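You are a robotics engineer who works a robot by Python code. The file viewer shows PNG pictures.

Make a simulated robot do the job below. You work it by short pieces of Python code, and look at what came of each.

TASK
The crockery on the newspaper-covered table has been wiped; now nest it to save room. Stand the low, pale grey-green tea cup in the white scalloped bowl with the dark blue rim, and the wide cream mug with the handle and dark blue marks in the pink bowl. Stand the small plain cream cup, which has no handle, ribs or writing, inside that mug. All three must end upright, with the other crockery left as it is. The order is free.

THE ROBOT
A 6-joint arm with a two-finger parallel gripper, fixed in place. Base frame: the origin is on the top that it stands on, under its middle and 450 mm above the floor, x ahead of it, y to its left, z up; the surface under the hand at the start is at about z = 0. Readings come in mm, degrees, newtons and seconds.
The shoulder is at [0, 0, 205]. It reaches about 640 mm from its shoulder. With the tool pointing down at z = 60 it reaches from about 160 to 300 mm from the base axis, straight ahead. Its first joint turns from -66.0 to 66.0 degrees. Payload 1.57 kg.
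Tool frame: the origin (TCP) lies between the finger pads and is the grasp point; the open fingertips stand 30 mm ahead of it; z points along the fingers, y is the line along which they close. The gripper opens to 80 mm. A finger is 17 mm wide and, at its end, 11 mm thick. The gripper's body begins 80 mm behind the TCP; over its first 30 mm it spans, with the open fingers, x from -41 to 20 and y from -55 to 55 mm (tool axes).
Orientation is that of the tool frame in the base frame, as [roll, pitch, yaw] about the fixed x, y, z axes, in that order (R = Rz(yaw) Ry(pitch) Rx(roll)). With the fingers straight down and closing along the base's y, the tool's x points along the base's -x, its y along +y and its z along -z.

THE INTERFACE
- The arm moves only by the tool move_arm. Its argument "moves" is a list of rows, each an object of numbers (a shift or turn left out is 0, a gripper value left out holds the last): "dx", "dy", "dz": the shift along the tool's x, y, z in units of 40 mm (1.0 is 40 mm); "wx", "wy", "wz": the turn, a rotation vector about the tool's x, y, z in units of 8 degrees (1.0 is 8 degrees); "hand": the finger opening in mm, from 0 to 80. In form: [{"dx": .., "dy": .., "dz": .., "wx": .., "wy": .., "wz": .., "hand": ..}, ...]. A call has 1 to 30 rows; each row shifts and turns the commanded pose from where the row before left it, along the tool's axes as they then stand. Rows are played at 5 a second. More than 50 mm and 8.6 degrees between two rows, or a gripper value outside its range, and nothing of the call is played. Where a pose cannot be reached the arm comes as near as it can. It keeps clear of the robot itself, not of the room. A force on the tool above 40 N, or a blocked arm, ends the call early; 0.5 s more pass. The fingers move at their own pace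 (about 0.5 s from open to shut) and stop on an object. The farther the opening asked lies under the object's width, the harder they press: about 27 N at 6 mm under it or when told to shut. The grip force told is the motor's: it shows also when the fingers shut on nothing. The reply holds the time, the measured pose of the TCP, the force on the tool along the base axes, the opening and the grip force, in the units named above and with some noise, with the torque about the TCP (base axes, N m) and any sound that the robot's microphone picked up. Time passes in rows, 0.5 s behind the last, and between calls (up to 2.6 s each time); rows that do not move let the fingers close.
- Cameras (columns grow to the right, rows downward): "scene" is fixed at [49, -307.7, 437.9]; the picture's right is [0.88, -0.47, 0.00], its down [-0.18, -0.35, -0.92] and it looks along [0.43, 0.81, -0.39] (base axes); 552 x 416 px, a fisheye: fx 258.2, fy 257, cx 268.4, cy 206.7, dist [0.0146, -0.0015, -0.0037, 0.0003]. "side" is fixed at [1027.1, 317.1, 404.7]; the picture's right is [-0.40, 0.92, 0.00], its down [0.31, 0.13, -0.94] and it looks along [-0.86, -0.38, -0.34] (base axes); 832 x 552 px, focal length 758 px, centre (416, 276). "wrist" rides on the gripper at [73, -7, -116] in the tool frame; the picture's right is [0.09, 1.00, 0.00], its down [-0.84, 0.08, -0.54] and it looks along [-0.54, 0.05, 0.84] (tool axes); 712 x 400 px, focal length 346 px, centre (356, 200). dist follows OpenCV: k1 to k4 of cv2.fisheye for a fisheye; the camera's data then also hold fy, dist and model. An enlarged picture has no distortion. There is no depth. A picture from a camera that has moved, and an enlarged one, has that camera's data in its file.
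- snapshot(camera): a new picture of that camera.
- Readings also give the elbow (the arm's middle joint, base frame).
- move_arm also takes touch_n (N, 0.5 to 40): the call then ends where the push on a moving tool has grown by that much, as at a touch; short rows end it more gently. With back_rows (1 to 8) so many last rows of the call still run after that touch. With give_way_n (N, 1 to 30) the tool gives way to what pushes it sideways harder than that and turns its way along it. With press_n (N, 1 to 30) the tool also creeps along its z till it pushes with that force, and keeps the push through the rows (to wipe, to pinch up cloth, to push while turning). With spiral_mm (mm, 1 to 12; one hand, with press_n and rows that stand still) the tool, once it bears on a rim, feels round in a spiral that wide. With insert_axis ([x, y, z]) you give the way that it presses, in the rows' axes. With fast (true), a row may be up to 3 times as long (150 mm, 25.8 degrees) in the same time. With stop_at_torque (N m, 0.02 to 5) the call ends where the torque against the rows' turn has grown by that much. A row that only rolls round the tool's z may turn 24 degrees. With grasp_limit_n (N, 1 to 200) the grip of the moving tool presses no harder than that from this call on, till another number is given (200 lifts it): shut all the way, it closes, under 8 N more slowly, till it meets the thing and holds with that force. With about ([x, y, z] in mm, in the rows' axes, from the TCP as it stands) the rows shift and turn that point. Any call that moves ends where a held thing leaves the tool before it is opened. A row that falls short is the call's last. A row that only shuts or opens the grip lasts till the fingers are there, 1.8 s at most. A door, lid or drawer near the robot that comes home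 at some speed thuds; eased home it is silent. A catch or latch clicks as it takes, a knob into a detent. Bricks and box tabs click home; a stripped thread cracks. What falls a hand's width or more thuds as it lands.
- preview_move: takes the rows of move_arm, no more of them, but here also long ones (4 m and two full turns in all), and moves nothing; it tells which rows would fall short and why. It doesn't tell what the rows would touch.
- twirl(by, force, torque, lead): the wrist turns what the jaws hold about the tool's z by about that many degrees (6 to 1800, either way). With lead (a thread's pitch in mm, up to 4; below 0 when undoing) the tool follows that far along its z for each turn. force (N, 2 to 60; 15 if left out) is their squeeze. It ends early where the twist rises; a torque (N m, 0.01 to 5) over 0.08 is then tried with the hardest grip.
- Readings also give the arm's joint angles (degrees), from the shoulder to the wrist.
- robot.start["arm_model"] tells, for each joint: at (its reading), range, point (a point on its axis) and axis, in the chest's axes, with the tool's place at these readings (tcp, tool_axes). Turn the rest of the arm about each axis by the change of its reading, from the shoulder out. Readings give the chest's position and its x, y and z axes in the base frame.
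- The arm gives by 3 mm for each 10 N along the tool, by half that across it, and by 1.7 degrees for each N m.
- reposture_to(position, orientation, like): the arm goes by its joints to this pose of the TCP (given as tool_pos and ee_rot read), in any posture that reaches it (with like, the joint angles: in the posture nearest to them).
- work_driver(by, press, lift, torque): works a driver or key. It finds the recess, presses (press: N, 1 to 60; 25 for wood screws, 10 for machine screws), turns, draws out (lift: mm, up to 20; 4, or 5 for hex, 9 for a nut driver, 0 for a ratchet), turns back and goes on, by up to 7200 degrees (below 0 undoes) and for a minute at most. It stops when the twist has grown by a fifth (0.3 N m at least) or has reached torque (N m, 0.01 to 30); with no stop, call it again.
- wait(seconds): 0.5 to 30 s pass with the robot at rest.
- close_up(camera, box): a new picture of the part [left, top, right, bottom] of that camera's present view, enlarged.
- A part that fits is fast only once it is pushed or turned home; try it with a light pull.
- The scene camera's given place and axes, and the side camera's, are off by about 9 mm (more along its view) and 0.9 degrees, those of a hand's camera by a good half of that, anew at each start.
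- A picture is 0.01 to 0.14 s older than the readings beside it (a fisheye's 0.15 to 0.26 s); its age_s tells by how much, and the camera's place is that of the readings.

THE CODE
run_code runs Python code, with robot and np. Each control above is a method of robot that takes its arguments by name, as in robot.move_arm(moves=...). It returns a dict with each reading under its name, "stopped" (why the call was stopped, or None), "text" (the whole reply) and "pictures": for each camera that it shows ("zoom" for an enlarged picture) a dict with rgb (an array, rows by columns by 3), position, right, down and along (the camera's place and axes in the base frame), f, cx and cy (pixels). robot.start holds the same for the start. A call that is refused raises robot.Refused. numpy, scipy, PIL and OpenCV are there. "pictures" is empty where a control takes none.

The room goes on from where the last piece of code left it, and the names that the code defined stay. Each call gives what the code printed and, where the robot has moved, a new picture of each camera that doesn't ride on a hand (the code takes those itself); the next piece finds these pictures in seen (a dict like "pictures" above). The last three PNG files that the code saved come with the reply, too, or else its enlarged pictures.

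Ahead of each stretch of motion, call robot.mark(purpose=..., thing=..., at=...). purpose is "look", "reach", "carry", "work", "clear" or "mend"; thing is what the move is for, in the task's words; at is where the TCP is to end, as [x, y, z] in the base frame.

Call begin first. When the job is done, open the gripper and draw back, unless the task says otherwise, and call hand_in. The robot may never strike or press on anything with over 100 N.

Request:
begin()

```text
The code runs in /workdir/runs/start0.
time_s: 0.0
tool_pos: [227.7, 16.6, 259.7]
ee_rot: [179.9, 0.0, -179.7]
wrist_force: [-0.8, 0.2, -0.9]
ft_torque: [0.03, -0.03, 0.05]
width: 80.0
grasp_force: 0.1
joint angles: [-14.5, 3.1, 0.0, 80.8, 0.0, 96.1, 14.3]
elbow: [36.8, 7.8, 428.6]
chest position: [-0.2, 0.4, 204.6]
chest axes: [[1.0, 0.0004, 0.0], [-0.0004, 1.0, 0.0], [0.0, 0.0, 1.0]]
at 0 s; pictures: scene, side
```

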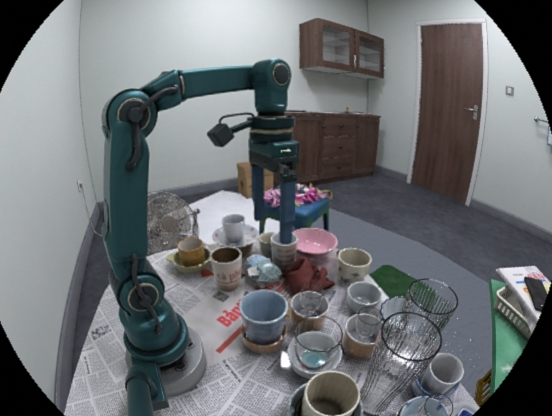

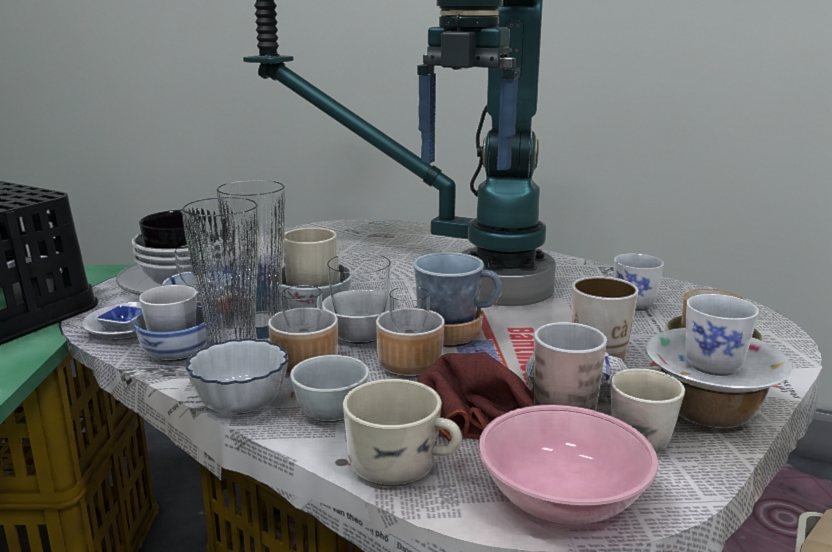

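```python
import json
from PIL import Image
print({k:(v if k!='pictures' else list(v.keys())) for k,v in robot.start.items()})
def save(p,name,scale=1):
    im=Image.fromarray(p['rgb'].astype(np.uint8))
    if scale!=1: im=im.resize((int(im.width*scale),int(im.height*scale)),Image.LANCZOS)
    im.save(name)
def meta(p): return {k:v for k,v in p.items() if k!='rgb'}
w0=robot.snapshot(camera='wrist')
print(w0['text']); print(meta(w0['pictures']['wrist']))
save(w0['pictures']['wrist'],'w0.png',2)
z1=robot.close_up(camera='side',box=[60,160,480,440]); save(z1['pictures']['zoom'],'z1.png')
z2=robot.close_up(camera='side',box=[410,240,830,540]); save(z2['pictures']['zoom'],'z2.png')
print(meta(z1['pictures']['zoom']), z1['pictures']['zoom']['rgb'].shape)
for k,v in robot.start['pictures'].items(): print(k,meta(v))
```

```text
{'stopped': None, 'text': 'time_s: 0.0\ntool_pos: [227.7, 16.6, 259.7]\nee_rot: [179.9, 0.0, -179.7]\nwrist_force: [-0.8, 0.2, -0.9]\nft_torque: [0.03, -0.03, 0.05]\nwidth: 80.0\ngrasp_force: 0.1\njoint angles: [-14.5, 3.1, 0.0, 80.8, 0.0, 96.1, 14.3]\nelbow: [36.8, 7.8, 428.6]\nchest position: [-0.2, 0.4, 204.6]\nchest axes: [[1.0, 0.0004, 0.0], [-0.0004, 1.0, 0.0], [0.0, 0.0, 1.0]]', 'time_s': 0.0, 'tool_pos': [227.7, 16.6, 259.7], 'ee_rot': [179.9, 0.0, -179.7], 'wrist_force': [-0.8, 0.2, -0.9], 'ft_torque': [0.03, -0.03, 0.05], 'width': 80.0, 'grasp_force': 0.1, 'joint angles': [-14.5, 3.1, 0.0, 80.8, 0.0, 96.1, 14.3], 'elbow': [36.8, 7.8, 428.6], 'chest position': [-0.2, 0.4, 204.6], 'chest axes': [[1.0, 0.0004, 0.0], [-0.0004, 1.0, 0.0], [0.0, 0.0, 1.0]], 'pictures': ['scene', 'wrist', 'side'], 'arm_model': {'at': [-14.46, 3.15, 0.0, 80.77, -0.03, 96.09, 14.29], 'range': [[-64.0, 64.0], [-84.0, 118.0], [0.0, 0.0], [2.0, 147.0], [-164.0, 164.0], [-115.0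, 115.0], [-172.0, 172.0]], 'point': [[0.0, 0.0, -105.0], [0.0, 0.0, 0.0], [3.6, 0.9, 67.9], [34.8, 9.0, 225.2], [91.9, 23.7, 255.1], [228.5, 17.2, 269.0], [228.5, 17.1, 210.0]], 'axis': [[0.0, 0.0, -1.0], [-0.2496, 0.9683, 0.0], [0.0, 0.0, 0.0], [-0.2496, 0.9683, 0.0], [0.9629, 0.2482, 0.106], [-0.2496, 0.9684, -0.0004], [0.0001, -0.0004, -1.0]], 'slides': [False, False, False, False, False, False, False], 'tcp': [228.5, 17.1, 55.0], 'tool_axes': [[-1.0, -0.0028, -0.0001], [-0.0028, 1.0, -0.0004], [0.0001, -0.0004, -1.0]]}}
taken
{'position': array([154.8,  10.1, 376.3]), 'right': array([-9.590e-02,  9.953e-01, -5.000e-04]), 'down': array([0.8368, 0.0809, 0.5415]), 'along': array([ 0.5391,  0.0515, -0.8407]), 'f': 346.0, 'cx': 356.0, 'cy': 200.0, 'age_s': 0.053}
{'position': array([1027.1,  317.1,  404.7]), 'right': array([-0.399 ,  0.9169,  0.    ]), 'down': array([ 0.3086,  0.1343, -0.9417]), 'along': array([-0.8634, -0.3757, -0.3366]), 'f': 1494.9, 'cx': 703.8, 'cy': 228.7, 'age_s': 0.053} (552, 832, 3)
scene {'position': array([  49. , -307.7,  437.9]), 'right': array([ 0.884 , -0.4675,  0.    ]), 'down': array([-0.1826, -0.3453, -0.9205]), 'along': array([ 0.4303,  0.8138, -0.3907]), 'f': 258.2, 'cx': 268.4, 'cy': 206.7, 'fy': 257.0, 'dist': array([ 0.0146, -0.0015, -0.0037,  0.0003]), 'model': 'fisheye', 'age_s': 0.218}
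wrist {'position': array([154.8,  10.1, 376.3]), 'right': array([-9.590e-02,  9.953e-01, -5.000e-04]), 'down': array([0.8368, 0.0809, 0.5415]), 'along': array([ 0.5391,  0.0515, -0.8407]), 'f': 346.0, 'cx': 356.0, 'cy': 200.0, 'age_s': 0.053}
side {'position': array([1027.1,  317.1,  404.7]), 'right': array([-0.399 ,  0.9169,  0.    ]), 'down': array([ 0.3086,  0.1343, -0.9417]), 'along': array([-0.8634, -0.3757, -0.3366]), 'f': 758.3, 'cx': 416.0, 'cy': 276.0, 'age_s': 0.053}
at 0 s; pictures: w0.png, z1.png, z2.png
```

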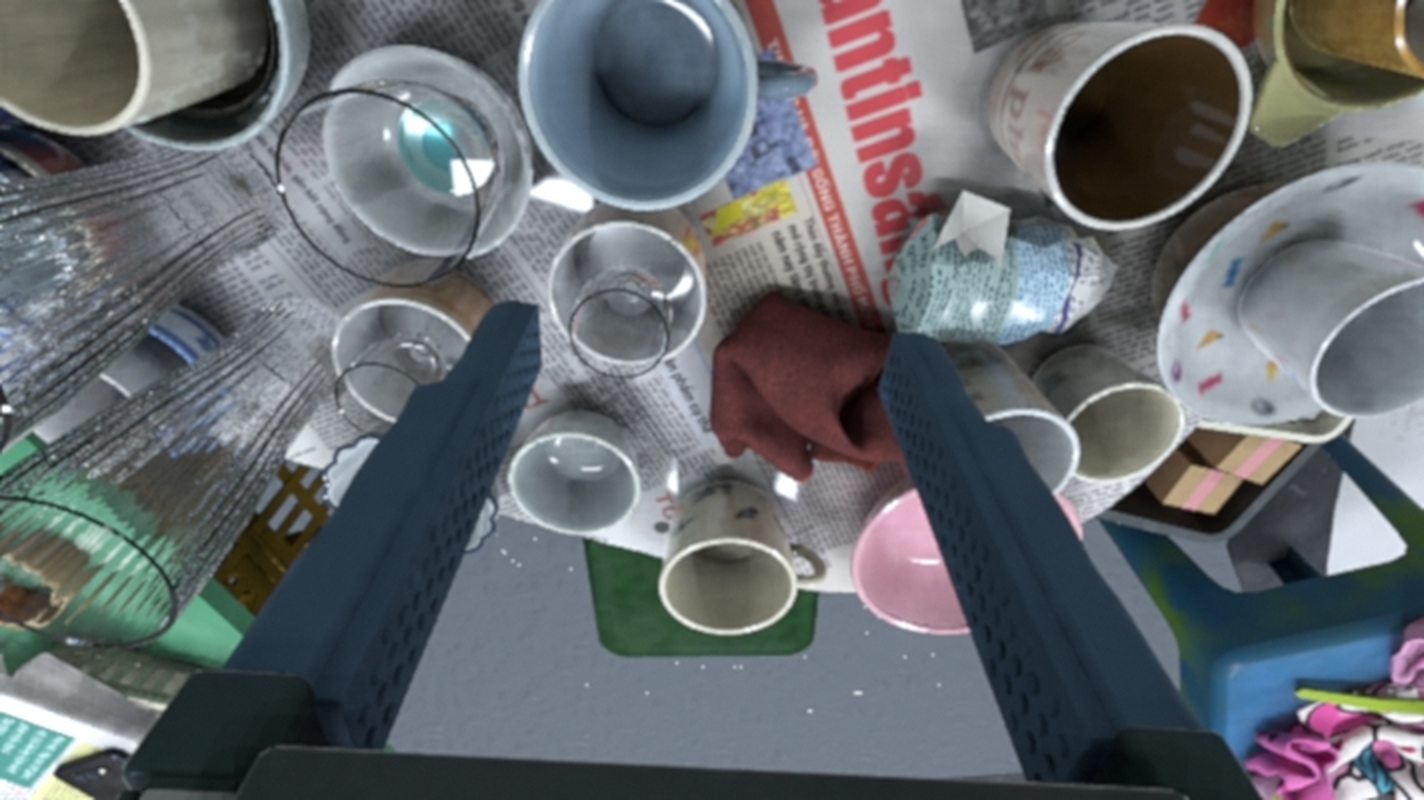

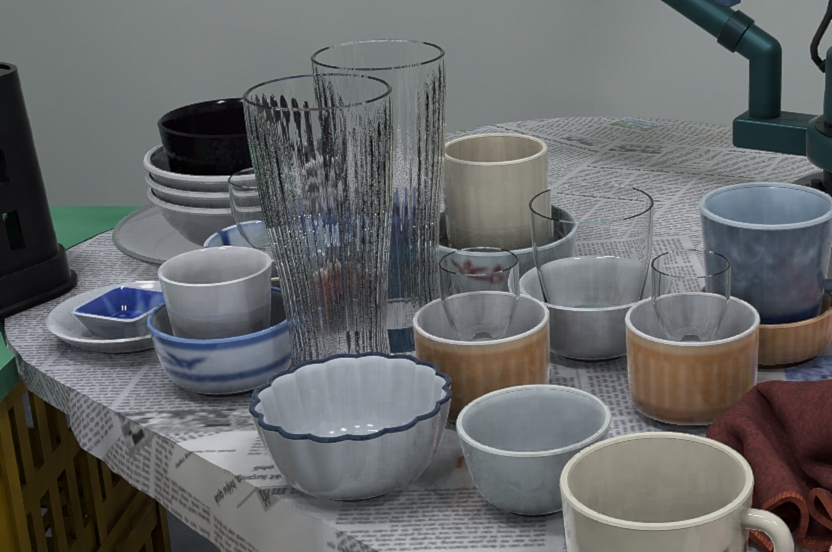

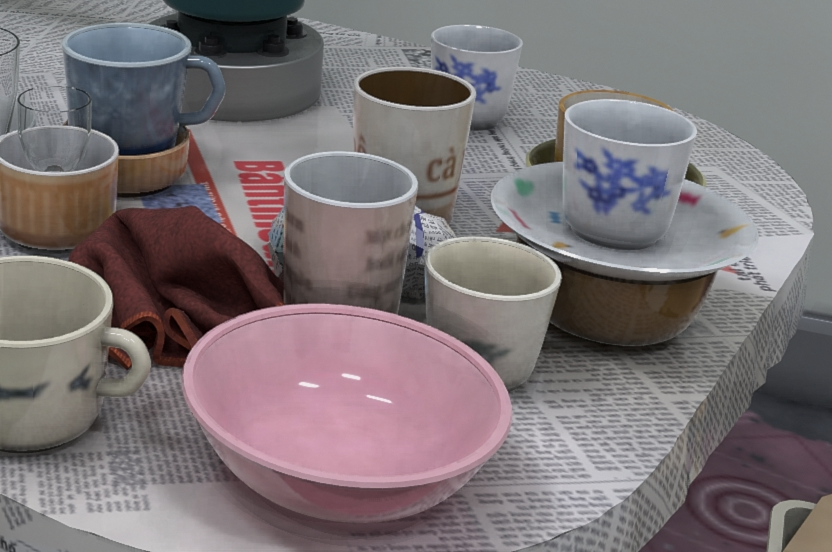

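```python
a=robot.close_up(camera='side',box=[570,350,720,460]); save(a['pictures']['zoom'],'a.png')
b=robot.close_up(camera='scene',box=[170,200,400,370]); save(b['pictures']['zoom'],'b.png',2)
c=robot.close_up(camera='scene',box=[270,260,490,416]); save(c['pictures']['zoom'],'c.png',2)
for q in (a,b,c): print(meta(q['pictures']['zoom']), q['pictures']['zoom']['rgb'].shape)
```

```text
{'position': array([1027.1,  317.1,  404.7]), 'right': array([-0.399 ,  0.9169,  0.    ]), 'down': array([ 0.3086,  0.1343, -0.9417]), 'along': array([-0.8634, -0.3757, -0.3366]), 'f': 3805.3, 'cx': -733.2, 'cy': -371.3, 'age_s': 0.053} (552, 832, 3)
{'position': array([  49. , -307.7,  437.9]), 'right': array([ 0.884 , -0.4675,  0.    ]), 'down': array([-0.1826, -0.3453, -0.9205]), 'along': array([ 0.4303,  0.8138, -0.3907]), 'f': 492.6, 'cx': 229.2, 'cy': 81.7, 'age_s': 0.218} (552, 552, 3)
{'position': array([  49. , -307.7,  437.9]), 'right': array([ 0.884 , -0.4675,  0.    ]), 'down': array([-0.1826, -0.3453, -0.9205]), 'along': array([ 0.4303,  0.8138, -0.3907]), 'f': 258.2, 'cx': -1.8, 'cy': -1.8, 'age_s': 0.218} (552, 552, 3)
at 0 s; pictures: a.png, b.png, c.png
```

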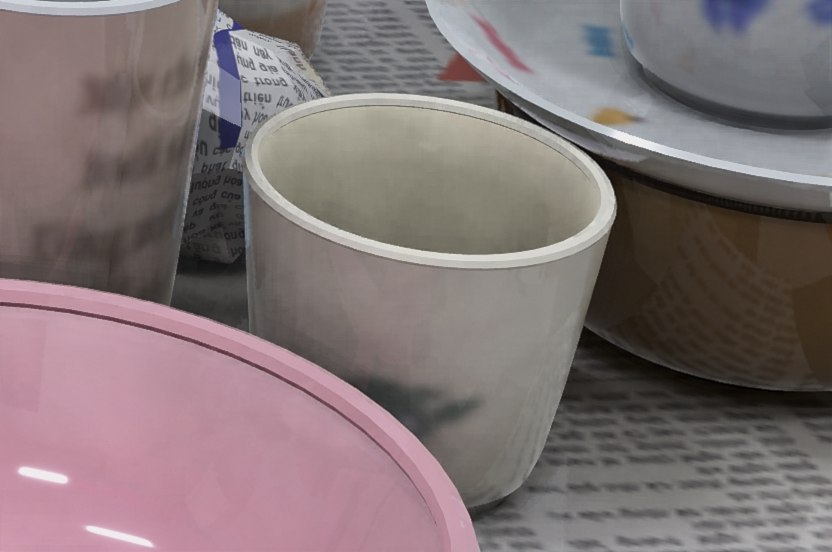

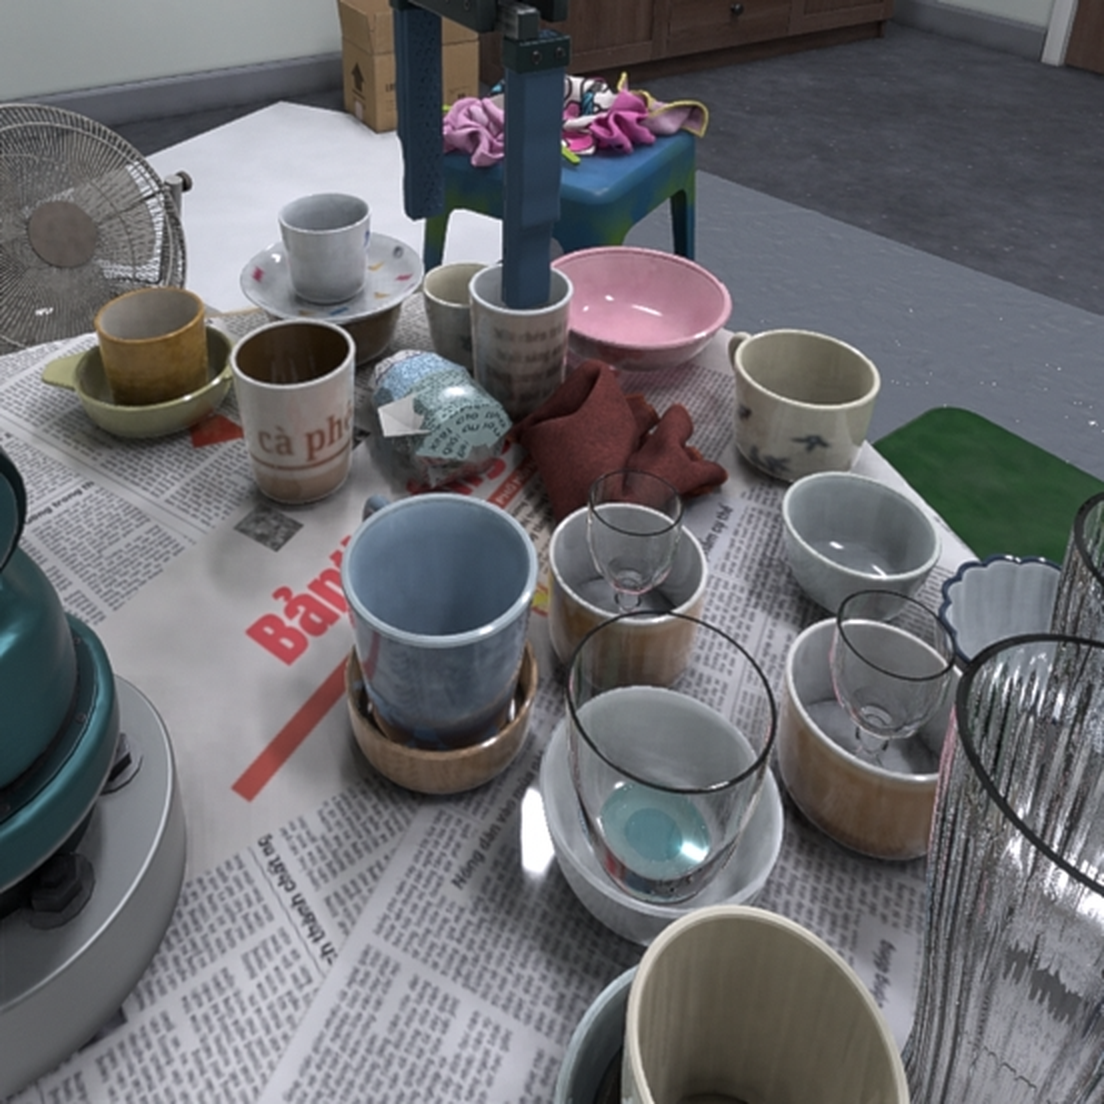

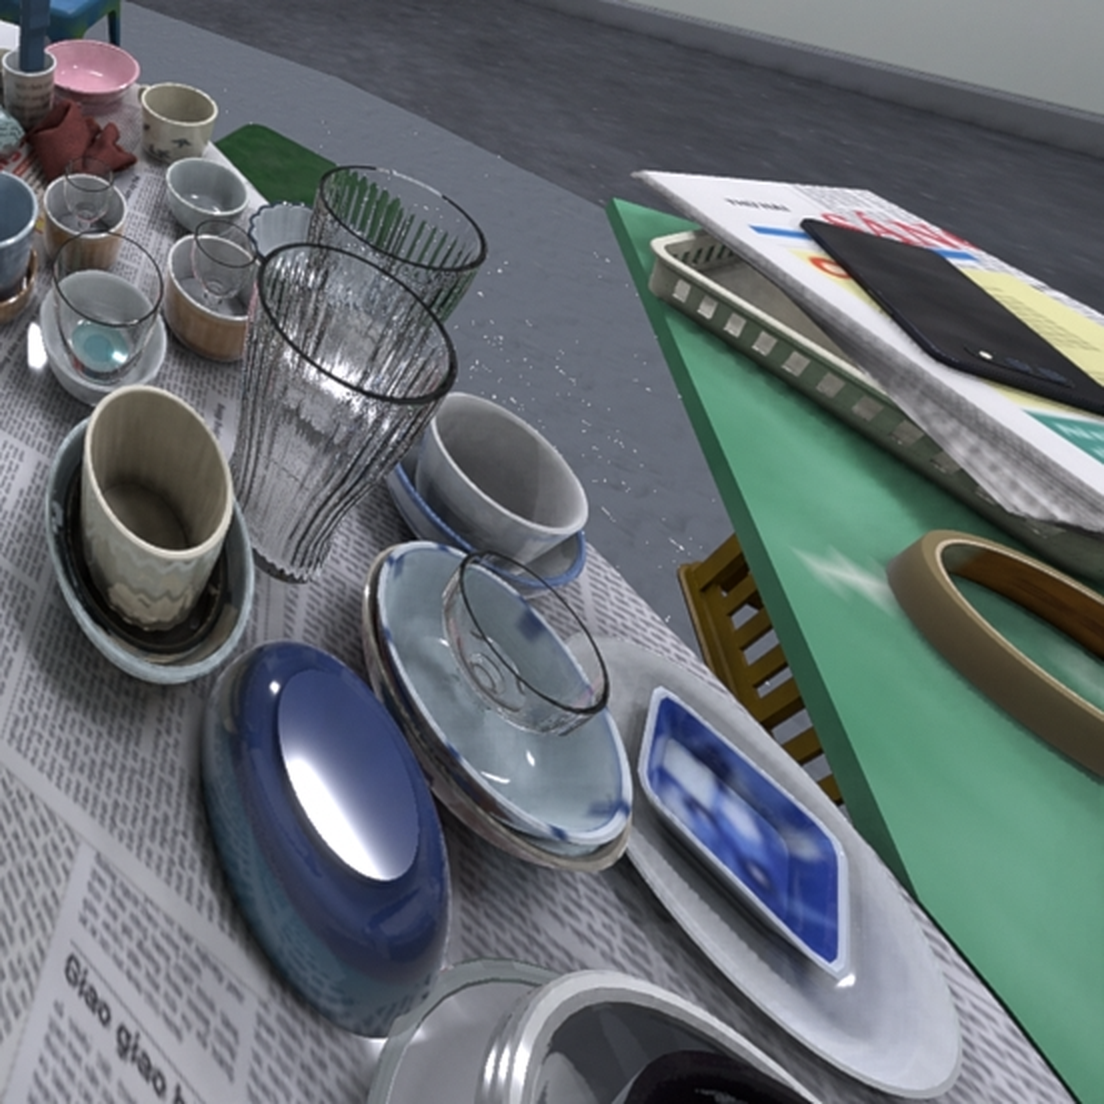

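```python
Z={}
def cu(name,cam,box,scale=1):
    p=robot.close_up(camera=cam,box=box)['pictures']['zoom']; Z[name]=p; save(p,name+'.png',scale); print(name,p['rgb'].shape,p['f'],p['cx'],p['cy']); return p
cu('s_tea','side',[175,310,385,440])
cu('s_mug','side',[320,365,500,495])
cu('s_pink','side',[465,385,675,535])
```

```text
s_tea (552, 832, 3) 3004.3 954.8 -116.2
s_mug (552, 832, 3) 3219.9 441.5 -377.9
s_pink (552, 832, 3) 2790.6 -150.7 -401.1
at 0 s; pictures: s_tea.png, s_mug.png, s_pink.png
```

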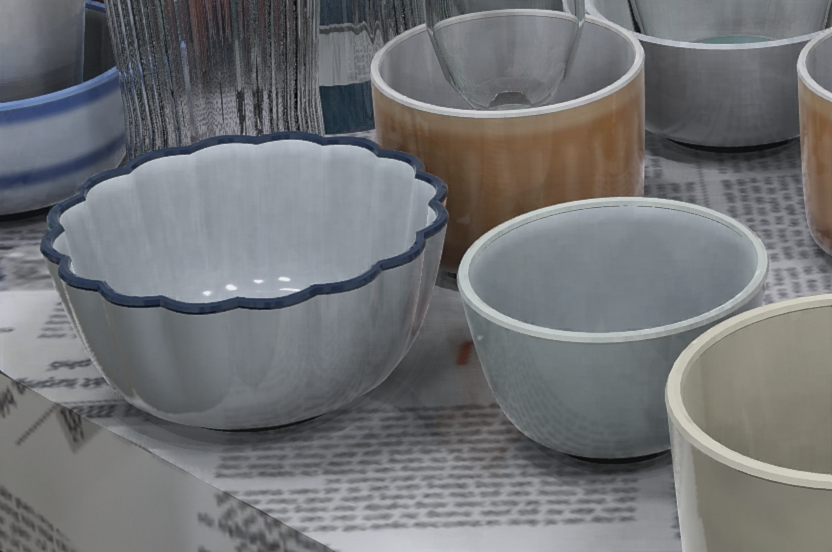

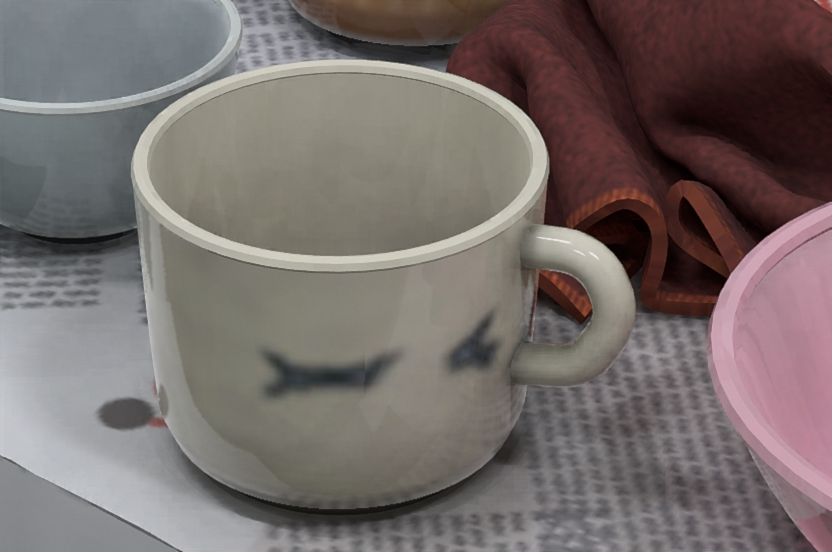

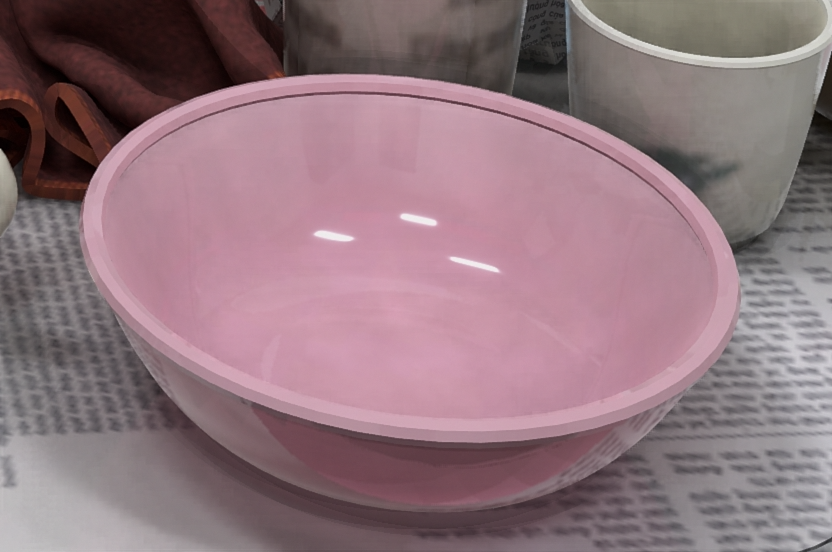

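```python
cu('w_tea','wrist',[150,180,340,290])
cu('w_mug','wrist',[310,220,500,330])
cu('w_cup','wrist',[440,150,630,280])
```

```text
w_tea (400, 712, 3) 1258.1 759.6 72.7
w_mug (400, 712, 3) 1258.1 177.8 -72.7
w_cup (400, 712, 3) 1064.6 -194.8 153.8
at 0 s; pictures: w_tea.png, w_mug.png, w_cup.png
```

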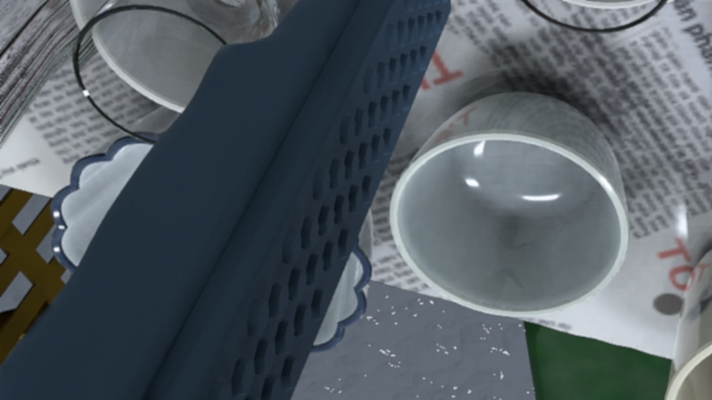

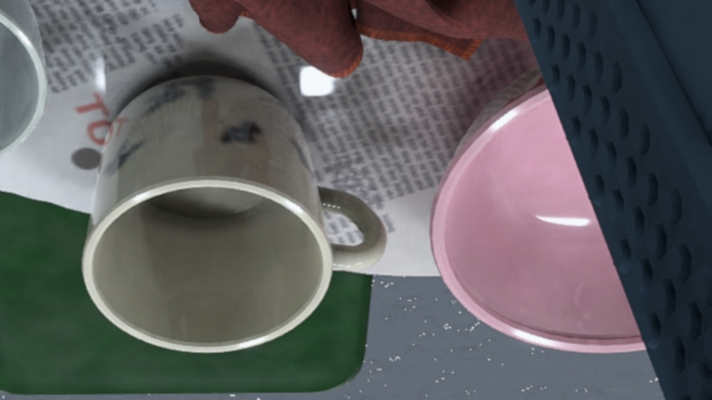

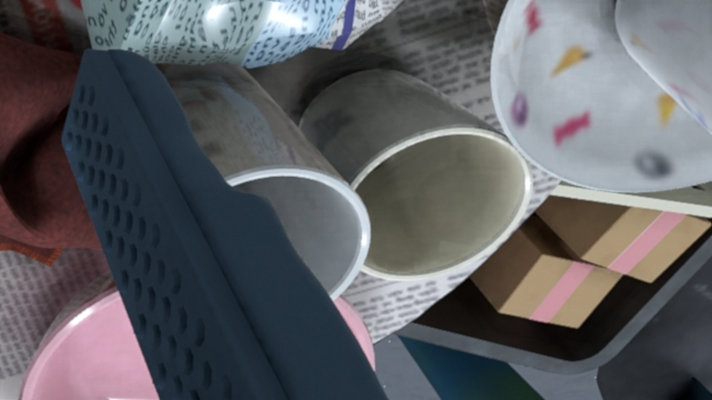

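```python
cu('c_a','scene',[255,215,345,285],1.5)
cu('c_b','scene',[320,240,410,330],1.5)
a=robot.close_up(camera='side',box=[570,350,720,460])['pictures']['zoom']; Z['s_cup']=a
Z['c_all']=b['pictures']['zoom']; Z['z1']=z1['pictures']['zoom']; Z['z2']=z2['pictures']['zoom']; Z['w0']=w0['pictures']['wrist']
cu('s_rob','side',[390,0,590,190])
```

```text
c_a (552, 552, 3) 1498.6 80.2 9.1
c_b (552, 552, 3) 1195.7 -243.5 -151.0
s_rob (552, 832, 3) 2203.1 201.0 801.9
at 0 s; pictures: c_a.png, c_b.png, s_rob.png
```

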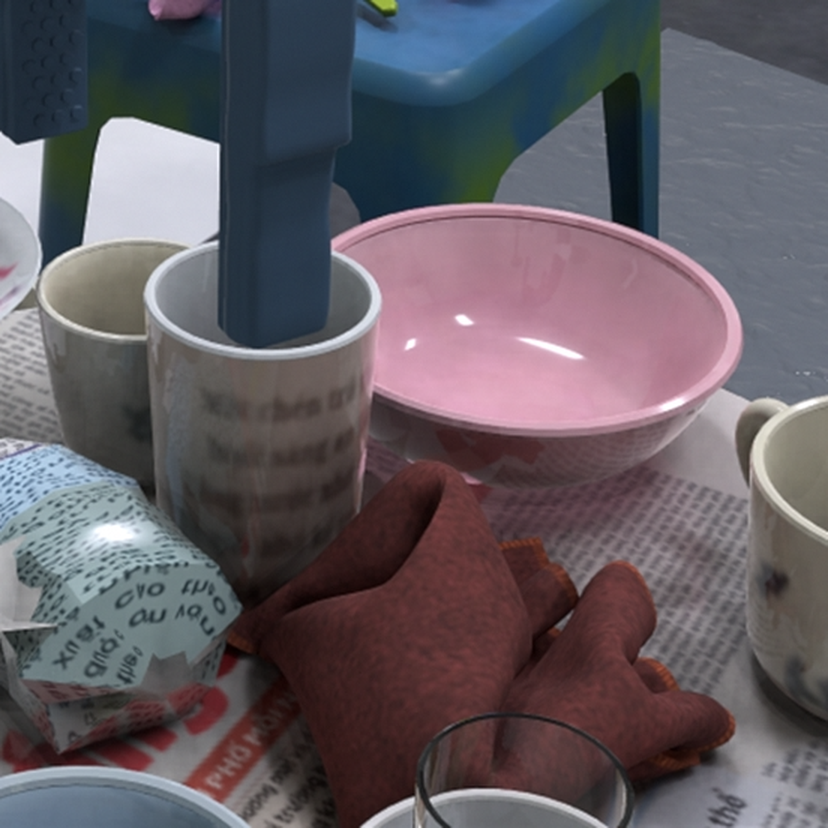

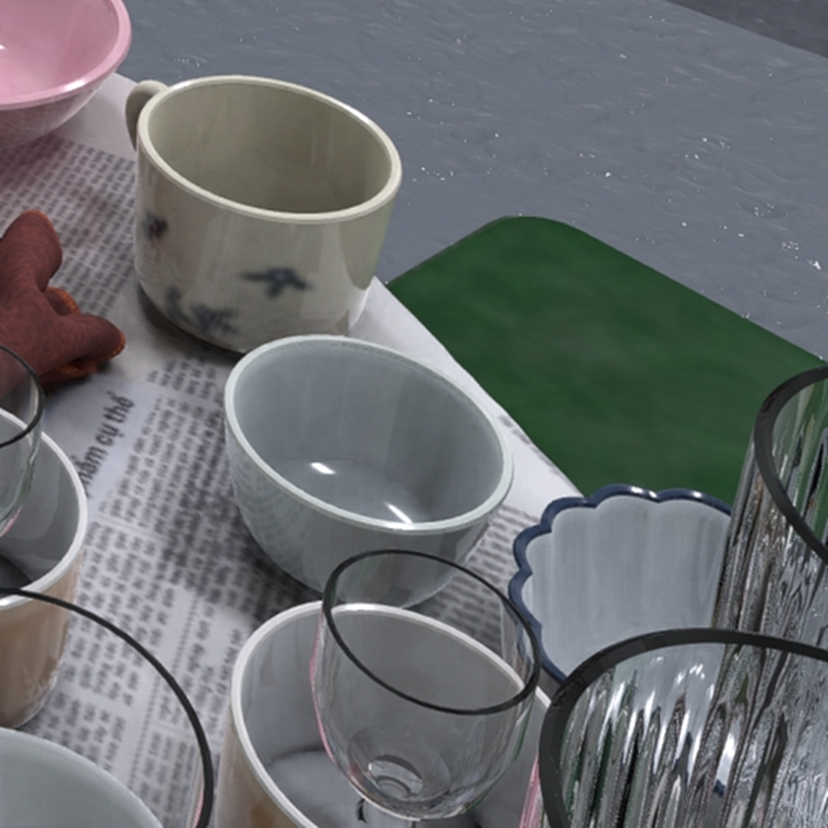

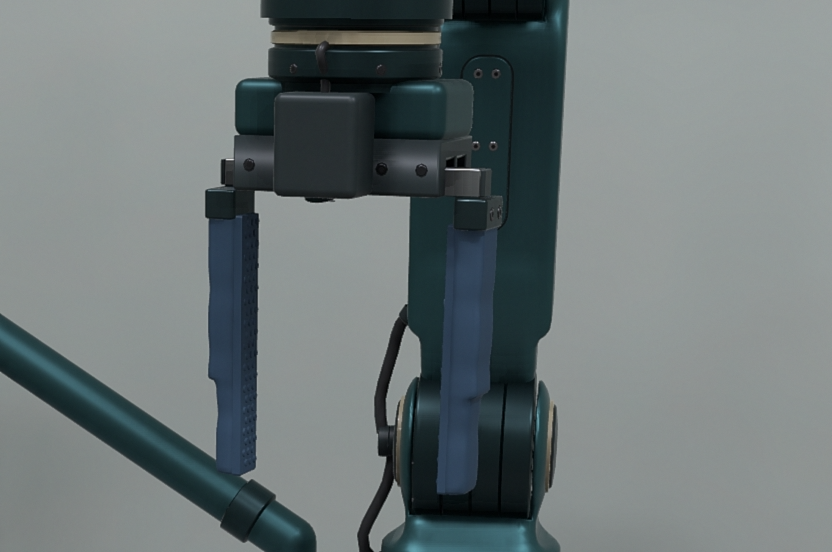

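```python
import cv2
from scipy.optimize import least_squares
from scipy.spatial.transform import Rotation as Rot
from scipy.ndimage import map_coordinates, gaussian_filter
def camR(p):
    R=np.array([p['right'],p['down'],p['along']],float); U,_,V=np.linalg.svd(R); return U@V
def corr(p,d):
    R=camR(p); C=np.array(p['position'],float)
    if d is None: return R,C
    return Rot.from_rotvec(np.radians(d[3:])).as_matrix()@R, C+R.T@d[:3]
def proj(p,X,d=None):
    R,C=corr(p,d); q=(np.atleast_2d(X)-C)@R.T
    return np.c_[p['f']*q[:,0]/q[:,2]+p['cx'],p['f']*q[:,1]/q[:,2]+p['cy']]
def back(p,uv,z,d=None):
    R,C=corr(p,d); uv=np.atleast_2d(np.array(uv,float))
    r=np.c_[(uv[:,0]-p['cx'])/p['f'],(uv[:,1]-p['cy'])/p['f'],np.ones(len(uv))]@R
    return C+r*((z-C[2])/r[:,2])[:,None]
def circ(c,n=360):
    t=np.linspace(0,2*np.pi,n,endpoint=False); return np.c_[c[0]+c[3]*np.cos(t),c[1]+c[3]*np.sin(t),np.full(n,c[2])]
def cres(p,uv,c,d):
    uv=np.array(uv,float)
    f=lambda u:(lambda X:np.hypot(X[:,0]-c[0],X[:,1]-c[1])-c[3])(back(p,u,c[2],d))
    e=f(uv); g=np.hypot(f(uv+[.5,0])-e,f(uv+[0,.5])-e)*2
    dist=np.linalg.norm(np.array(c[:3])-p['position'])
    return e/g*dist/p['f']   # mm across the view
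S=lambda l,s:(np.array(l,float)/s)
obs=[
('tea','s_tea',[(462,277),(480,243),(530,215),(620,201),(700,210),(750,237),(764,265),(745,298),(690,327),(600,339),(520,326),(475,300)]),
('tea','w_tea',[(395,215),(415,165),(490,137),(570,152),(615,195),(624,235),(595,288),(520,312),(450,296),(408,258)]),
('tea','c_b',S([(229,398),(250,356),(310,338),(400,353),(470,395),(505,445),(506,480),(470,518),(410,526),(320,503),(250,450)],1.5)),
('mug','s_mug',[(141,167),(165,118),(240,78),(340,65),(440,78),(515,116),(541,163),(510,217),(430,253),(330,264),(230,247),(160,205)]),
('mug','w_mug',[(88,265),(110,217),(200,183),(280,201),(328,260),(300,319),(210,348),(125,325)]),
('mug','c_b',S([(142,130),(165,94),(230,79),(310,93),(375,130),(397,172),(370,205),(300,217),(220,203),(160,168)],1.5)),
('pink','s_pink',[(92,225),(130,150),(230,97),(360,82),(500,101),(630,153),(712,225),(730,290),(690,372),(590,417),(460,430),(300,405),(170,340),(110,280)]),
('pink','w_mug',[(438,235),(455,175),(500,122),(540,96),(450,280),(510,327),(580,345),(630,344)]),
('pink','c_a',S([(345,241),(400,219),(480,210),(580,220),(670,255),(725,305),(735,345),(705,390),(630,420),(520,428),(420,411),(380,396)],1.5)),
('cup','s_cup',[(253,165),(280,122),(370,99),(470,111),(560,149),(607,203),(570,246),(470,261),(360,243),(280,204)]),
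('cup','w_cup',[(365,174),(400,146),(460,130),(510,148),(528,185),(505,238),(450,270),(400,277),(368,270)]),
('cup','c_a',S([(41,290),(60,259),(120,242),(175,247),(60,320),(110,337),(142,338)],1.5)),
('tall','z2',[(287,174),(300,160),(345,153),(390,161),(415,185),(395,201),(350,205),(305,194)]),
('tall','w_cup',[(235,180),(280,171),(330,180),(360,210),(365,240),(352,273),(337,293)]),
('tall','c_a',S([(150,296),(170,264),(210,248),(345,261),(377,297),(350,335),(270,355),(190,340)],1.5)),
('scal','s_tea',[(47,245),(85,186),(190,149),(290,136),(400,158),(441,200),(420,243),(320,290),(200,308),(100,287)]),
('scal','w_tea',[(57,205),(80,165),(125,142),(60,250),(365,270),(356,315),(325,345)]),
('scal','c_b',S([(516,590),(522,545),(560,503),(620,490),(690,497),(530,635)],1.5)),
('blue','z2',[(66,43),(85,29),(130,25),(175,34),(188,48),(165,61),(120,63),(80,56)]),
('blue','w0',S([(523,85),(540,150),(590,196),(640,207),(700,188),(745,135),(754,80),(735,15),(545,10)],2)),
('blue','c_all',S([(346,570),(370,520),(440,496),(505,515),(535,570),(510,617),(440,638),(375,620)],2)),
('cafe','z2',[(356,82),(375,71),(420,69),(460,79),(473,94),(450,106),(410,107),(370,97)]),
('cafe','w0',S([(1050,150),(1085,75),(1180,30),(1235,55),(1247,100),(1210,180),(1120,225),(1065,198)],2)),
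('cafe','c_all',S([(233,358),(255,331),(300,321),(340,331),(353,350),(330,376),(285,387),(245,378)],2)),
]
camof=lambda n:{'s':'side','z':'side','w':'wrist','c':'scene'}[n[0]]
names=['tea','mug','pink','cup','tall','scal','blue','cafe']
init={}
for n in names:
    o=[q for q in obs if q[0]==n][0]; X=back(Z[o[1]],o[2],60); init[n]=[*X.mean(0),40]
tips=[] # fingertip constraints
def tipobs(pic,uv,X): tips.append((pic,uv,np.array(X,float)))
tipobs('s_rob',(237,471),[227.9,16.6-45.5,229.7]); tipobs('s_rob',(457,491),[227.5,16.6+45.5,229.7])
def unpack(v):
    return {n:v[4*i:4*i+4] for i,n in enumerate(names)},{k:v[4*len(names)+6*i:4*len(names)+6*i+6] for i,k in enumerate(['side','scene','wrist'])}
sig={'side':[5,5,8,.55,.55,.55],'scene':[5,5,8,.55,.55,.55],'wrist':[3,3,4,.3,.3,.3]}
def res(v):
    O,D=unpack(v); r=[cres(Z[p],uv,O[n],D[camof(p)])/(1.5 if n=='scal' else .5) for n,p,uv in obs]
    r+=[D[k]/sig[k] for k in D]
    for p,uv,X in tips: r.append((proj(Z[p],X,D[camof(p)])[0]-uv)*np.linalg.norm(X-Z[p]['position'])/Z[p]['f']/1.2)
    return np.concatenate(r)
v0=np.r_[np.concatenate([init[n] for n in names]),np.zeros(18)]
s=least_squares(res,v0,loss='soft_l1'); O,D=unpack(s.x)
np.set_printoptions(precision=2,suppress=True)
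print(O);print(D);print(np.sqrt(np.mean(s.fun**2)))
cov=np.linalg.inv(s.jac.T@s.jac); print(np.sqrt(np.diag(cov))[:16])
print([proj(Z[p],X,D['side']) for p,uv,X in tips])
```

```text
{'tea': array([433.03, -46.75,  49.85,  38.21]), 'mug': array([492.06,  52.47,  68.91,  41.84]), 'pink': array([471.48, 206.05,  49.48,  71.44]), 'cup': array([355.93, 253.29,  65.21,  31.97]), 'tall': array([356.23, 177.25, 100.87,  33.01]), 'scal': array([ 452.67, -145.95,   52.35,   50.64]), 'blue': array([201.01, -11.76, 100.12,  41.63]), 'cafe': array([197.92, 179.44,  98.23,  35.21])}
{'side': array([-2.27,  2.54,  1.  ,  0.04,  0.61,  0.57]), 'scene': array([ 6.61,  7.35,  1.52, -0.29,  0.26, -0.26]), 'wrist': array([ 0.67, -1.65,  3.47,  0.19,  0.11, -0.17])}
0.8282842817526049
[3.12 1.85 2.02 0.33 3.26 1.78 1.91 0.36 3.32 2.09 2.04 0.59 3.2  2.16
 1.94 0.3 ]
[array([[237.37, 472.01]]), array([[456.06, 492.29]])]
at 0 s; pictures: none, as the robot has not moved
```

```python
am=robot.start['arm_model']; CH=np.array([0,0,204.8])
A0=np.array(am['at']); PT=np.array(am['point'],float); AX=np.array(am['axis'],float); RG=np.array(am['range'])
JI=[0,1,3,4,5,6]
def fk(q,allpts=False):
    R=np.eye(3); t=np.zeros(3); pts=[]
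    for k,i in enumerate(JI):
        pts.append(R@PT[i]+t+CH)
        Ri=Rot.from_rotvec(AX[i]/np.linalg.norm(AX[i])*np.radians(q[k]-A0[i])).as_matrix()
        t=t+R@(PT[i]-Ri@PT[i]); R=R@Ri
    P=R@np.array(am['tcp'])+t+CH; Rt=R@np.array(am['tool_axes']).T
    return (P,Rt,np.array(pts)) if allpts else (P,Rt)
def ik(P,R,q0=None):
    q0=A0[JI] if q0 is None else q0
    def f(q):
        p,r=fk(q); return np.r_[p-P,Rot.from_matrix(r@R.T).as_rotvec()*200]
    s=least_squares(f,np.clip(q0,RG[JI,0]+.01,RG[JI,1]-.01),bounds=(RG[JI,0],RG[JI,1])); return s.x,np.linalg.norm(s.fun)
Rdown=np.diag([-1.,1,-1])
def Rz(a): return Rot.from_euler('z',a,degrees=True).as_matrix()
def Ry(a): return Rot.from_euler('y',a,degrees=True).as_matrix()
def Rx(a): return Rot.from_euler('x',a,degrees=True).as_matrix()
def pose_of(r): return np.array(r['tool_pos'],float),Rot.from_euler('xyz',r['ee_rot'],degrees=True).as_matrix()
def row(P0,R0,P1,R1,hand=None):
    d=R0.T@(P1-P0)/40; w=np.degrees(Rot.from_matrix(R0.T@R1).as_rotvec())/8
    o=dict(dx=d[0],dy=d[1],dz=d[2],wx=w[0],wy=w[1],wz=w[2])
    if hand is not None:o['hand']=hand
    return {k:float(v) for k,v in o.items()}
P0,R0=pose_of(robot.start)
for z in (70,150):
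  for tilt in (0,5,10,15,20,25,30,35):
    R=Ry(-tilt)@Rdown; best=None
    for r in range(380,600,3):
        q,e=ik(np.array([r,0,z]),R)
        if e<.5: best=(r,q)
        else: break
    print(z,tilt,best)
for r,t in ((400,0),(415,0),(445,10),(455,10),(515,28),(515,33)):
    print(r,t,robot.preview_move(moves=[row(P0,R0,np.array([r,0,70.]),Ry(-t)@Rdown)])['text'])
```

```text
70 0 (416, array([-5.58, 69.47, 21.07, -0.01, 89.48,  5.57]))
70 5 (434, array([-5.59, 68.3 , 23.9 , -0.5 , 82.83,  5.62]))
70 10 (455, array([-5.55, 73.73, 13.04, -0.98, 83.27,  5.58]))
70 15 (473, array([-5.55, 70.77, 20.74, -1.5 , 73.57,  5.78]))
70 20 (491, array([-5.55, 70.27, 23.58, -2.08, 66.26,  6.04]))
70 25 (509, array([-5.54, 70.75, 24.79, -2.71, 59.6 ,  6.39]))
70 30 None
70 35 None
150 0 (392, array([ -5.92,  57.47,  22.41,  -0.01, 100.13,   5.91]))
150 5 (413, array([-5.89, 62.09, 12.95, -0.53, 99.95,  5.77]))
150 10 (431, array([-5.89, 58.64, 21.15, -1.03, 90.26,  5.79]))
150 15 (452, array([-5.85, 63.02, 13.15, -1.52, 88.9 ,  5.67]))
150 20 (470, array([-5.84, 58.84, 23.92, -2.05, 77.36,  5.93]))
150 25 (491, array([-5.79, 61.72, 20.13, -2.55, 73.29,  5.97]))
150 30 (512, array([-5.73, 66.13, 13.5 , -3.05, 70.43,  5.98]))
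150 35 (530, array([-5.69, 66.04, 16.8 , -3.68, 62.35,  6.36]))
400 0 every row is in reach
415 0 every row is in reach
445 10 every row is in reach
455 10 every row is in reach
515 28 every row is in reach
515 33 every row is in reach
at 0 s; pictures: scene, side
```

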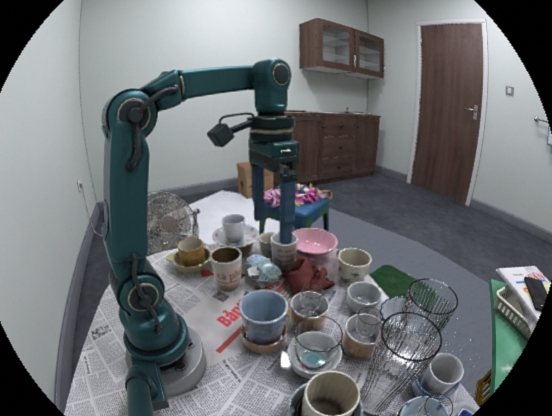

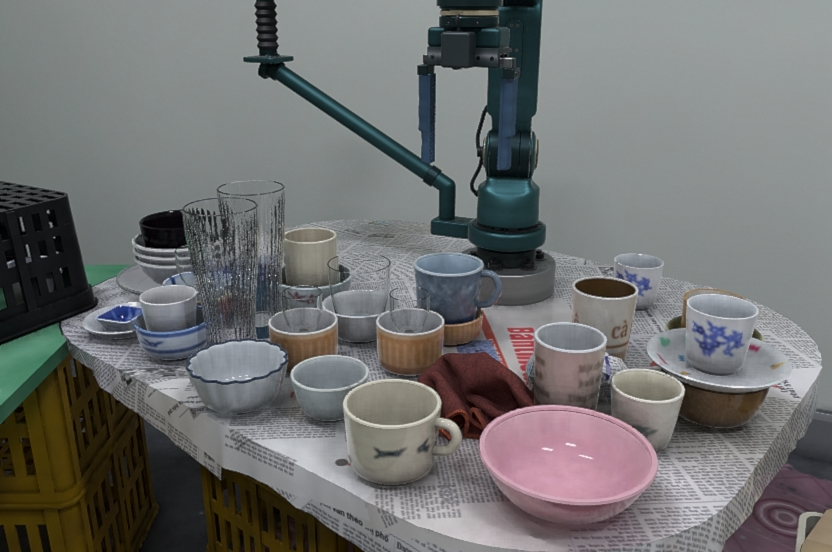

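```python
def profile(n,sil):
    c=O[n]; out=[]
    for z in np.arange(0,c[2]+1,5):
        rr=[]
        for p,uv in sil:
            uv=np.array(uv,float); t=np.linspace(0,len(uv)-1,100); uv=np.c_[np.interp(t,range(len(uv)),uv[:,0]),np.interp(t,range(len(uv)),uv[:,1])]
            X=back(Z[p],uv,z,D[camof(p)]); rr.append(np.hypot(X[:,0]-c[0],X[:,1]-c[1]).min())
        out.append([z,*rr])
    print(n);print(np.array(out).T)
profile('tea',[('s_tea',[(458,280),(466,320),(477,355),(492,392),(515,425),(545,448),(575,459),(620,463)]),('c_b',S([(224,410),(228,460),(240,510),(265,550),(300,580),(325,592)],1.5)),('w_tea',[(410,162),(440,124),(480,99),(520,92),(560,101),(595,127),(617,170),(626,210)])])
profile('scal',[('s_tea',[(48,270),(60,305),(78,345),(100,380),(130,407),(180,425),(250,431)]),('s_tea',[(445,230),(438,275),(425,315),(405,355),(370,392),(330,414),(300,425),(250,431)])])
profile('mug',[('s_mug',[(134,200),(141,270),(149,340),(160,410),(180,450),(230,488),(290,508),(345,514)]),('s_mug',[(546,200),(535,310),(525,400),(510,437),(470,477),(410,505),(345,514)])])
profile('cup',[('s_cup',[(245,170),(246,200),(248,320)]),('s_cup',[(614,215),(610,230),(590,310),(570,375),(550,430),(530,472),(500,500),(475,512)]),('c_a',S([(37,300),(45,350),(55,400),(68,445)],1.5))])
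profile('pink',[('s_pink',[(118,320),(150,375),(200,430),(270,476),(350,503),(440,512),(520,503),(600,470),(650,432),(685,393)])])
obs2=[
('g1','z1',[(244,98),(270,80),(320,74),(370,79),(391,91),(360,104),(300,110),(260,107)]),
('g1','w0',S([(0,497),(80,510),(150,560),(175,605),(150,638),(90,643),(30,630)],2)),
('g2','z1',[(312,59),(335,45),(380,40),(425,43),(444,53),(420,65),(370,71),(325,68)]),
('g2','c_b',S([(550,740),(570,685),(640,645),(720,636),(800,650)],1.5)),
('g2','c_all',S([(962,690),(985,655),(1050,637),(1100,643),(975,750),(1020,820),(1095,885)],2)),
('g1','c_b',S([(825,373),(785,395),(765,440),(780,495),(820,550)],1.5)),
('sh1','z1',[(440,262),(455,251),(485,247),(510,251),(519,260),(500,271),(465,273)]),
('sh1','c_b',S([(327,605),(345,565),(390,551),(460,567),(515,615),(537,665),(510,703),(460,712),(390,688),(345,648)],1.5)),
('sh2','z1',[(652,262),(670,252),(700,250),(725,256),(729,267),(700,277),(665,273)]),
('sh2','c_all',S([(588,500),(600,478),(635,471),(670,485),(682,512),(665,533),(630,536),(598,521)],2)),
('sh2','w0',S([(570,330),(585,298),(620,287),(655,298),(668,330),(655,364),(620,376),(583,362)],2)),
('or1','s_tea',[(375,72),(410,33),(500,13),(600,23),(641,55),(610,92),(510,114),(410,102)]),
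('or1','c_b',S([(236,690),(255,635),(310,607),(400,610),(480,650),(250,750),(300,810)],1.5)),
('or2','z1',[(627,318),(650,299),(700,293),(745,304),(758,320),(735,337),(690,342),(645,335)]),
('or2','w0',S([(552,295),(575,245),(630,222),(685,245),(703,295),(680,345),(630,366),(575,345)],2)),
('sau','z2',[(492,195),(510,172),(555,162),(700,187),(745,215),(758,240),(730,264),(660,275),(580,260),(515,227)]),
('sau','w0',S([(1162,345),(1190,270),(1260,205),(1350,168),(1410,167),(1180,400),(1250,425),(1310,423)],2)),
('sau','c_all',S([(242,280),(255,255),(280,243),(380,234),(415,250),(423,275),(395,305),(330,321),(270,310)],2)),
('bw','z2',[(566,114),(590,101),(640,103),(680,116),(695,133),(660,144),(610,139),(575,126)]),
('bw','c_all',S([(280,216),(295,199),(330,194),(360,201),(369,215),(350,231),(310,235),(287,228)],2)),
('gl3','z1',[(530,207),(550,192),(635,189),(653,200),(630,215),(570,222),(540,217)]),
('gl3','c_all',S([(568,690),(590,635),(660,613),(735,640),(775,710),(760,770),(690,792),(605,760)],2)),
]
for n in dict.fromkeys(o[0] for o in obs2):
    oo=[o for o in obs2 if o[0]==n]; X=back(Z[oo[0][1]],oo[0][2],100)
    s2=least_squares(lambda c:np.concatenate([cres(Z[p],uv,c,D[camof(p)]) for _,p,uv in oo]),[*X.mean(0),35]); O[n]=s2.x; print(n,s2.x,np.std(s2.fun).round(2))
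print('handle',back(Z['w_mug'],[(386,235),(330,260)],42,D['wrist']),back(Z['s_mug'],[(635,310)],40,D['side']))
```

```text
tea
[[ 0.    5.   10.   15.   20.   25.   30.   35.   40.   45.   50.  ]
 [12.52 20.69 26.98 30.48 33.05 34.64 36.11 37.24 38.31 38.94 39.57]
 [17.15 22.24 27.02 30.64 33.15 34.67 36.19 37.19 38.08 38.97 39.97]
 [19.91 23.45 26.66 29.52 31.46 33.37 34.96 36.11 37.27 38.42 39.74]]
scal
[[ 0.    5.   10.   15.   20.   25.   30.   35.   40.   45.   50.  ]
 [20.16 28.34 36.52 41.62 44.27 46.3  47.8  49.18 50.31 51.28 52.63]
 [20.18 29.1  36.14 40.43 43.02 45.38 47.09 48.67 49.62 50.58 52.08]]
mug
[[ 0.    5.   10.   15.   20.   25.   30.   35.   40.   45.   50.   55.
  60.   65.  ]
 [26.07 32.73 37.76 39.72 40.26 40.81 41.32 41.69 42.06 42.43 42.74 43.04
  43.35 43.91]
 [26.19 33.06 37.53 39.46 39.87 40.26 40.67 41.08 41.43 41.78 42.13 42.49
  42.85 43.67]]
cup
[[ 0.    5.   10.   15.   20.   25.   30.   35.   40.   45.   50.   55.
  60.   65.  ]
 [61.54 53.79 46.52 39.98 34.59 30.97 29.76 30.26 30.78 31.31 31.83 32.35
  32.93 33.83]
 [17.21 21.54 24.94 26.55 27.74 28.62 29.5  30.19 30.86 31.51 31.96 32.4
  32.85 33.32]
 [25.7  24.18 24.82 25.95 27.08 28.21 29.04 29.8  30.56 31.31 31.91 32.5
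  33.09 33.8 ]]
pink
[[ 0.    5.   10.   15.   20.   25.   30.   35.   40.   45.   50.  ]
 [32.29 38.91 45.53 51.95 56.67 60.65 63.87 66.37 68.9  71.9  75.51]]
g1 [ 374.61 -215.59  190.55   39.87] 0.61
g2 [ 286.   -238.58  190.69   39.59] 0.6
sh1 [ 350.34 -129.84   95.23   21.91] 0.32
sh2 [302.66 -17.76  95.03  22.57] 0.5
or1 [ 351.36 -128.96   60.36   37.59] 0.52
or2 [301.09 -17.23  61.17  37.47] 1.01
sau [272.45 309.17  70.98  68.1 ] 1.16
bw [266.45 305.64 121.77  32.67] 0.85
gl3 [ 247.41 -112.82  100.89   38.5 ] 0.82
handle [[497.46 120.22  42.  ]
 [512.65 101.59  42.  ]] [[477.36 113.3   40.  ]]
at 0 s; pictures: none, as the robot has not moved
```

```python
def backplane(p,uv,P,n,d=None):
    R,C=corr(p,d); uv=np.atleast_2d(np.array(uv,float))
    r=np.c_[(uv[:,0]-p['cx'])/p['f'],(uv[:,1]-p['cy'])/p['f'],np.ones(len(uv))]@R
    return C+r*(((np.array(P)-C)@n)/(r@n))[:,None]
for a_ in (88,92,96):
    u=np.array([np.cos(np.radians(a_)),np.sin(np.radians(a_)),0]); n=np.cross(u,[0,0,1]); c=np.r_[O['mug'][:2],0]
    X=backplane(Z['s_mug'],[(530,246),(565,248),(600,272),(614,310),(603,345),(570,364),(520,362)],c,n,D['side'])-c
    Y=backplane(Z['w_mug'],[(335,258),(360,256),(375,238),(366,215),(345,201),(322,197)],c,n,D['wrist'])-c
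    print(a_,'\n',np.c_[X@u,X[:,2]].T,'\n',np.c_[Y@u,Y[:,2]].T)
p=cu('c_hand','scene',[195,85,325,215],1.5)
im=p['rgb'].copy()
Pw=w0['pictures']['wrist']['position']
for X in [Pw,Pw+[0,0,-20],Pw+[-20,0,0],P0,P0+[0,0,80]]:
    uv=proj(p,X,D['scene'])[0]; cv2.circle(im,tuple(int(v) for v in uv),3,(255,0,0),-1)
Image.fromarray(im).resize((828,828)).save('c_hand.png')
cu('s_fing','side',[405,95,535,180]); cu('w_tip','wrist',[200,130,340,230])
```

```text
88 
 [[43.57 51.38 59.23 62.53 60.31 53.06 41.75]
 [59.69 61.32 57.87 49.92 41.08 34.48 31.69]] 
 [[46.26 55.64 62.41 60.47 53.18 44.43]
 [58.44 56.41 46.96 35.73 29.43 28.46]]
92 
 [[42.34 49.98 57.67 60.91 58.73 51.63 40.56]
 [57.77 59.06 55.24 47.08 38.27 31.97 29.7 ]] 
 [[45.42 54.53 61.09 59.22 52.15 43.65]
 [61.41 60.   51.1  39.88 33.16 31.58]]
96 
 [[41.37 48.89 56.47 59.66 57.51 50.51 39.62]
 [55.94 56.91 52.73 44.37 35.59 29.57 27.81]] 
 [[44.84 53.73 60.11 58.29 51.41 43.1 ]
 [64.29 63.46 55.09 43.88 36.76 34.62]]
c_hand (552, 552, 3) 987.5 313.1 519.0
s_fing (552, 832, 3) 4853.1 70.4 1162.4
w_tip (400, 712, 3) 1383.9 700.0 280.0
at 0 s; pictures: c_hand.png, s_fing.png, w_tip.png
```

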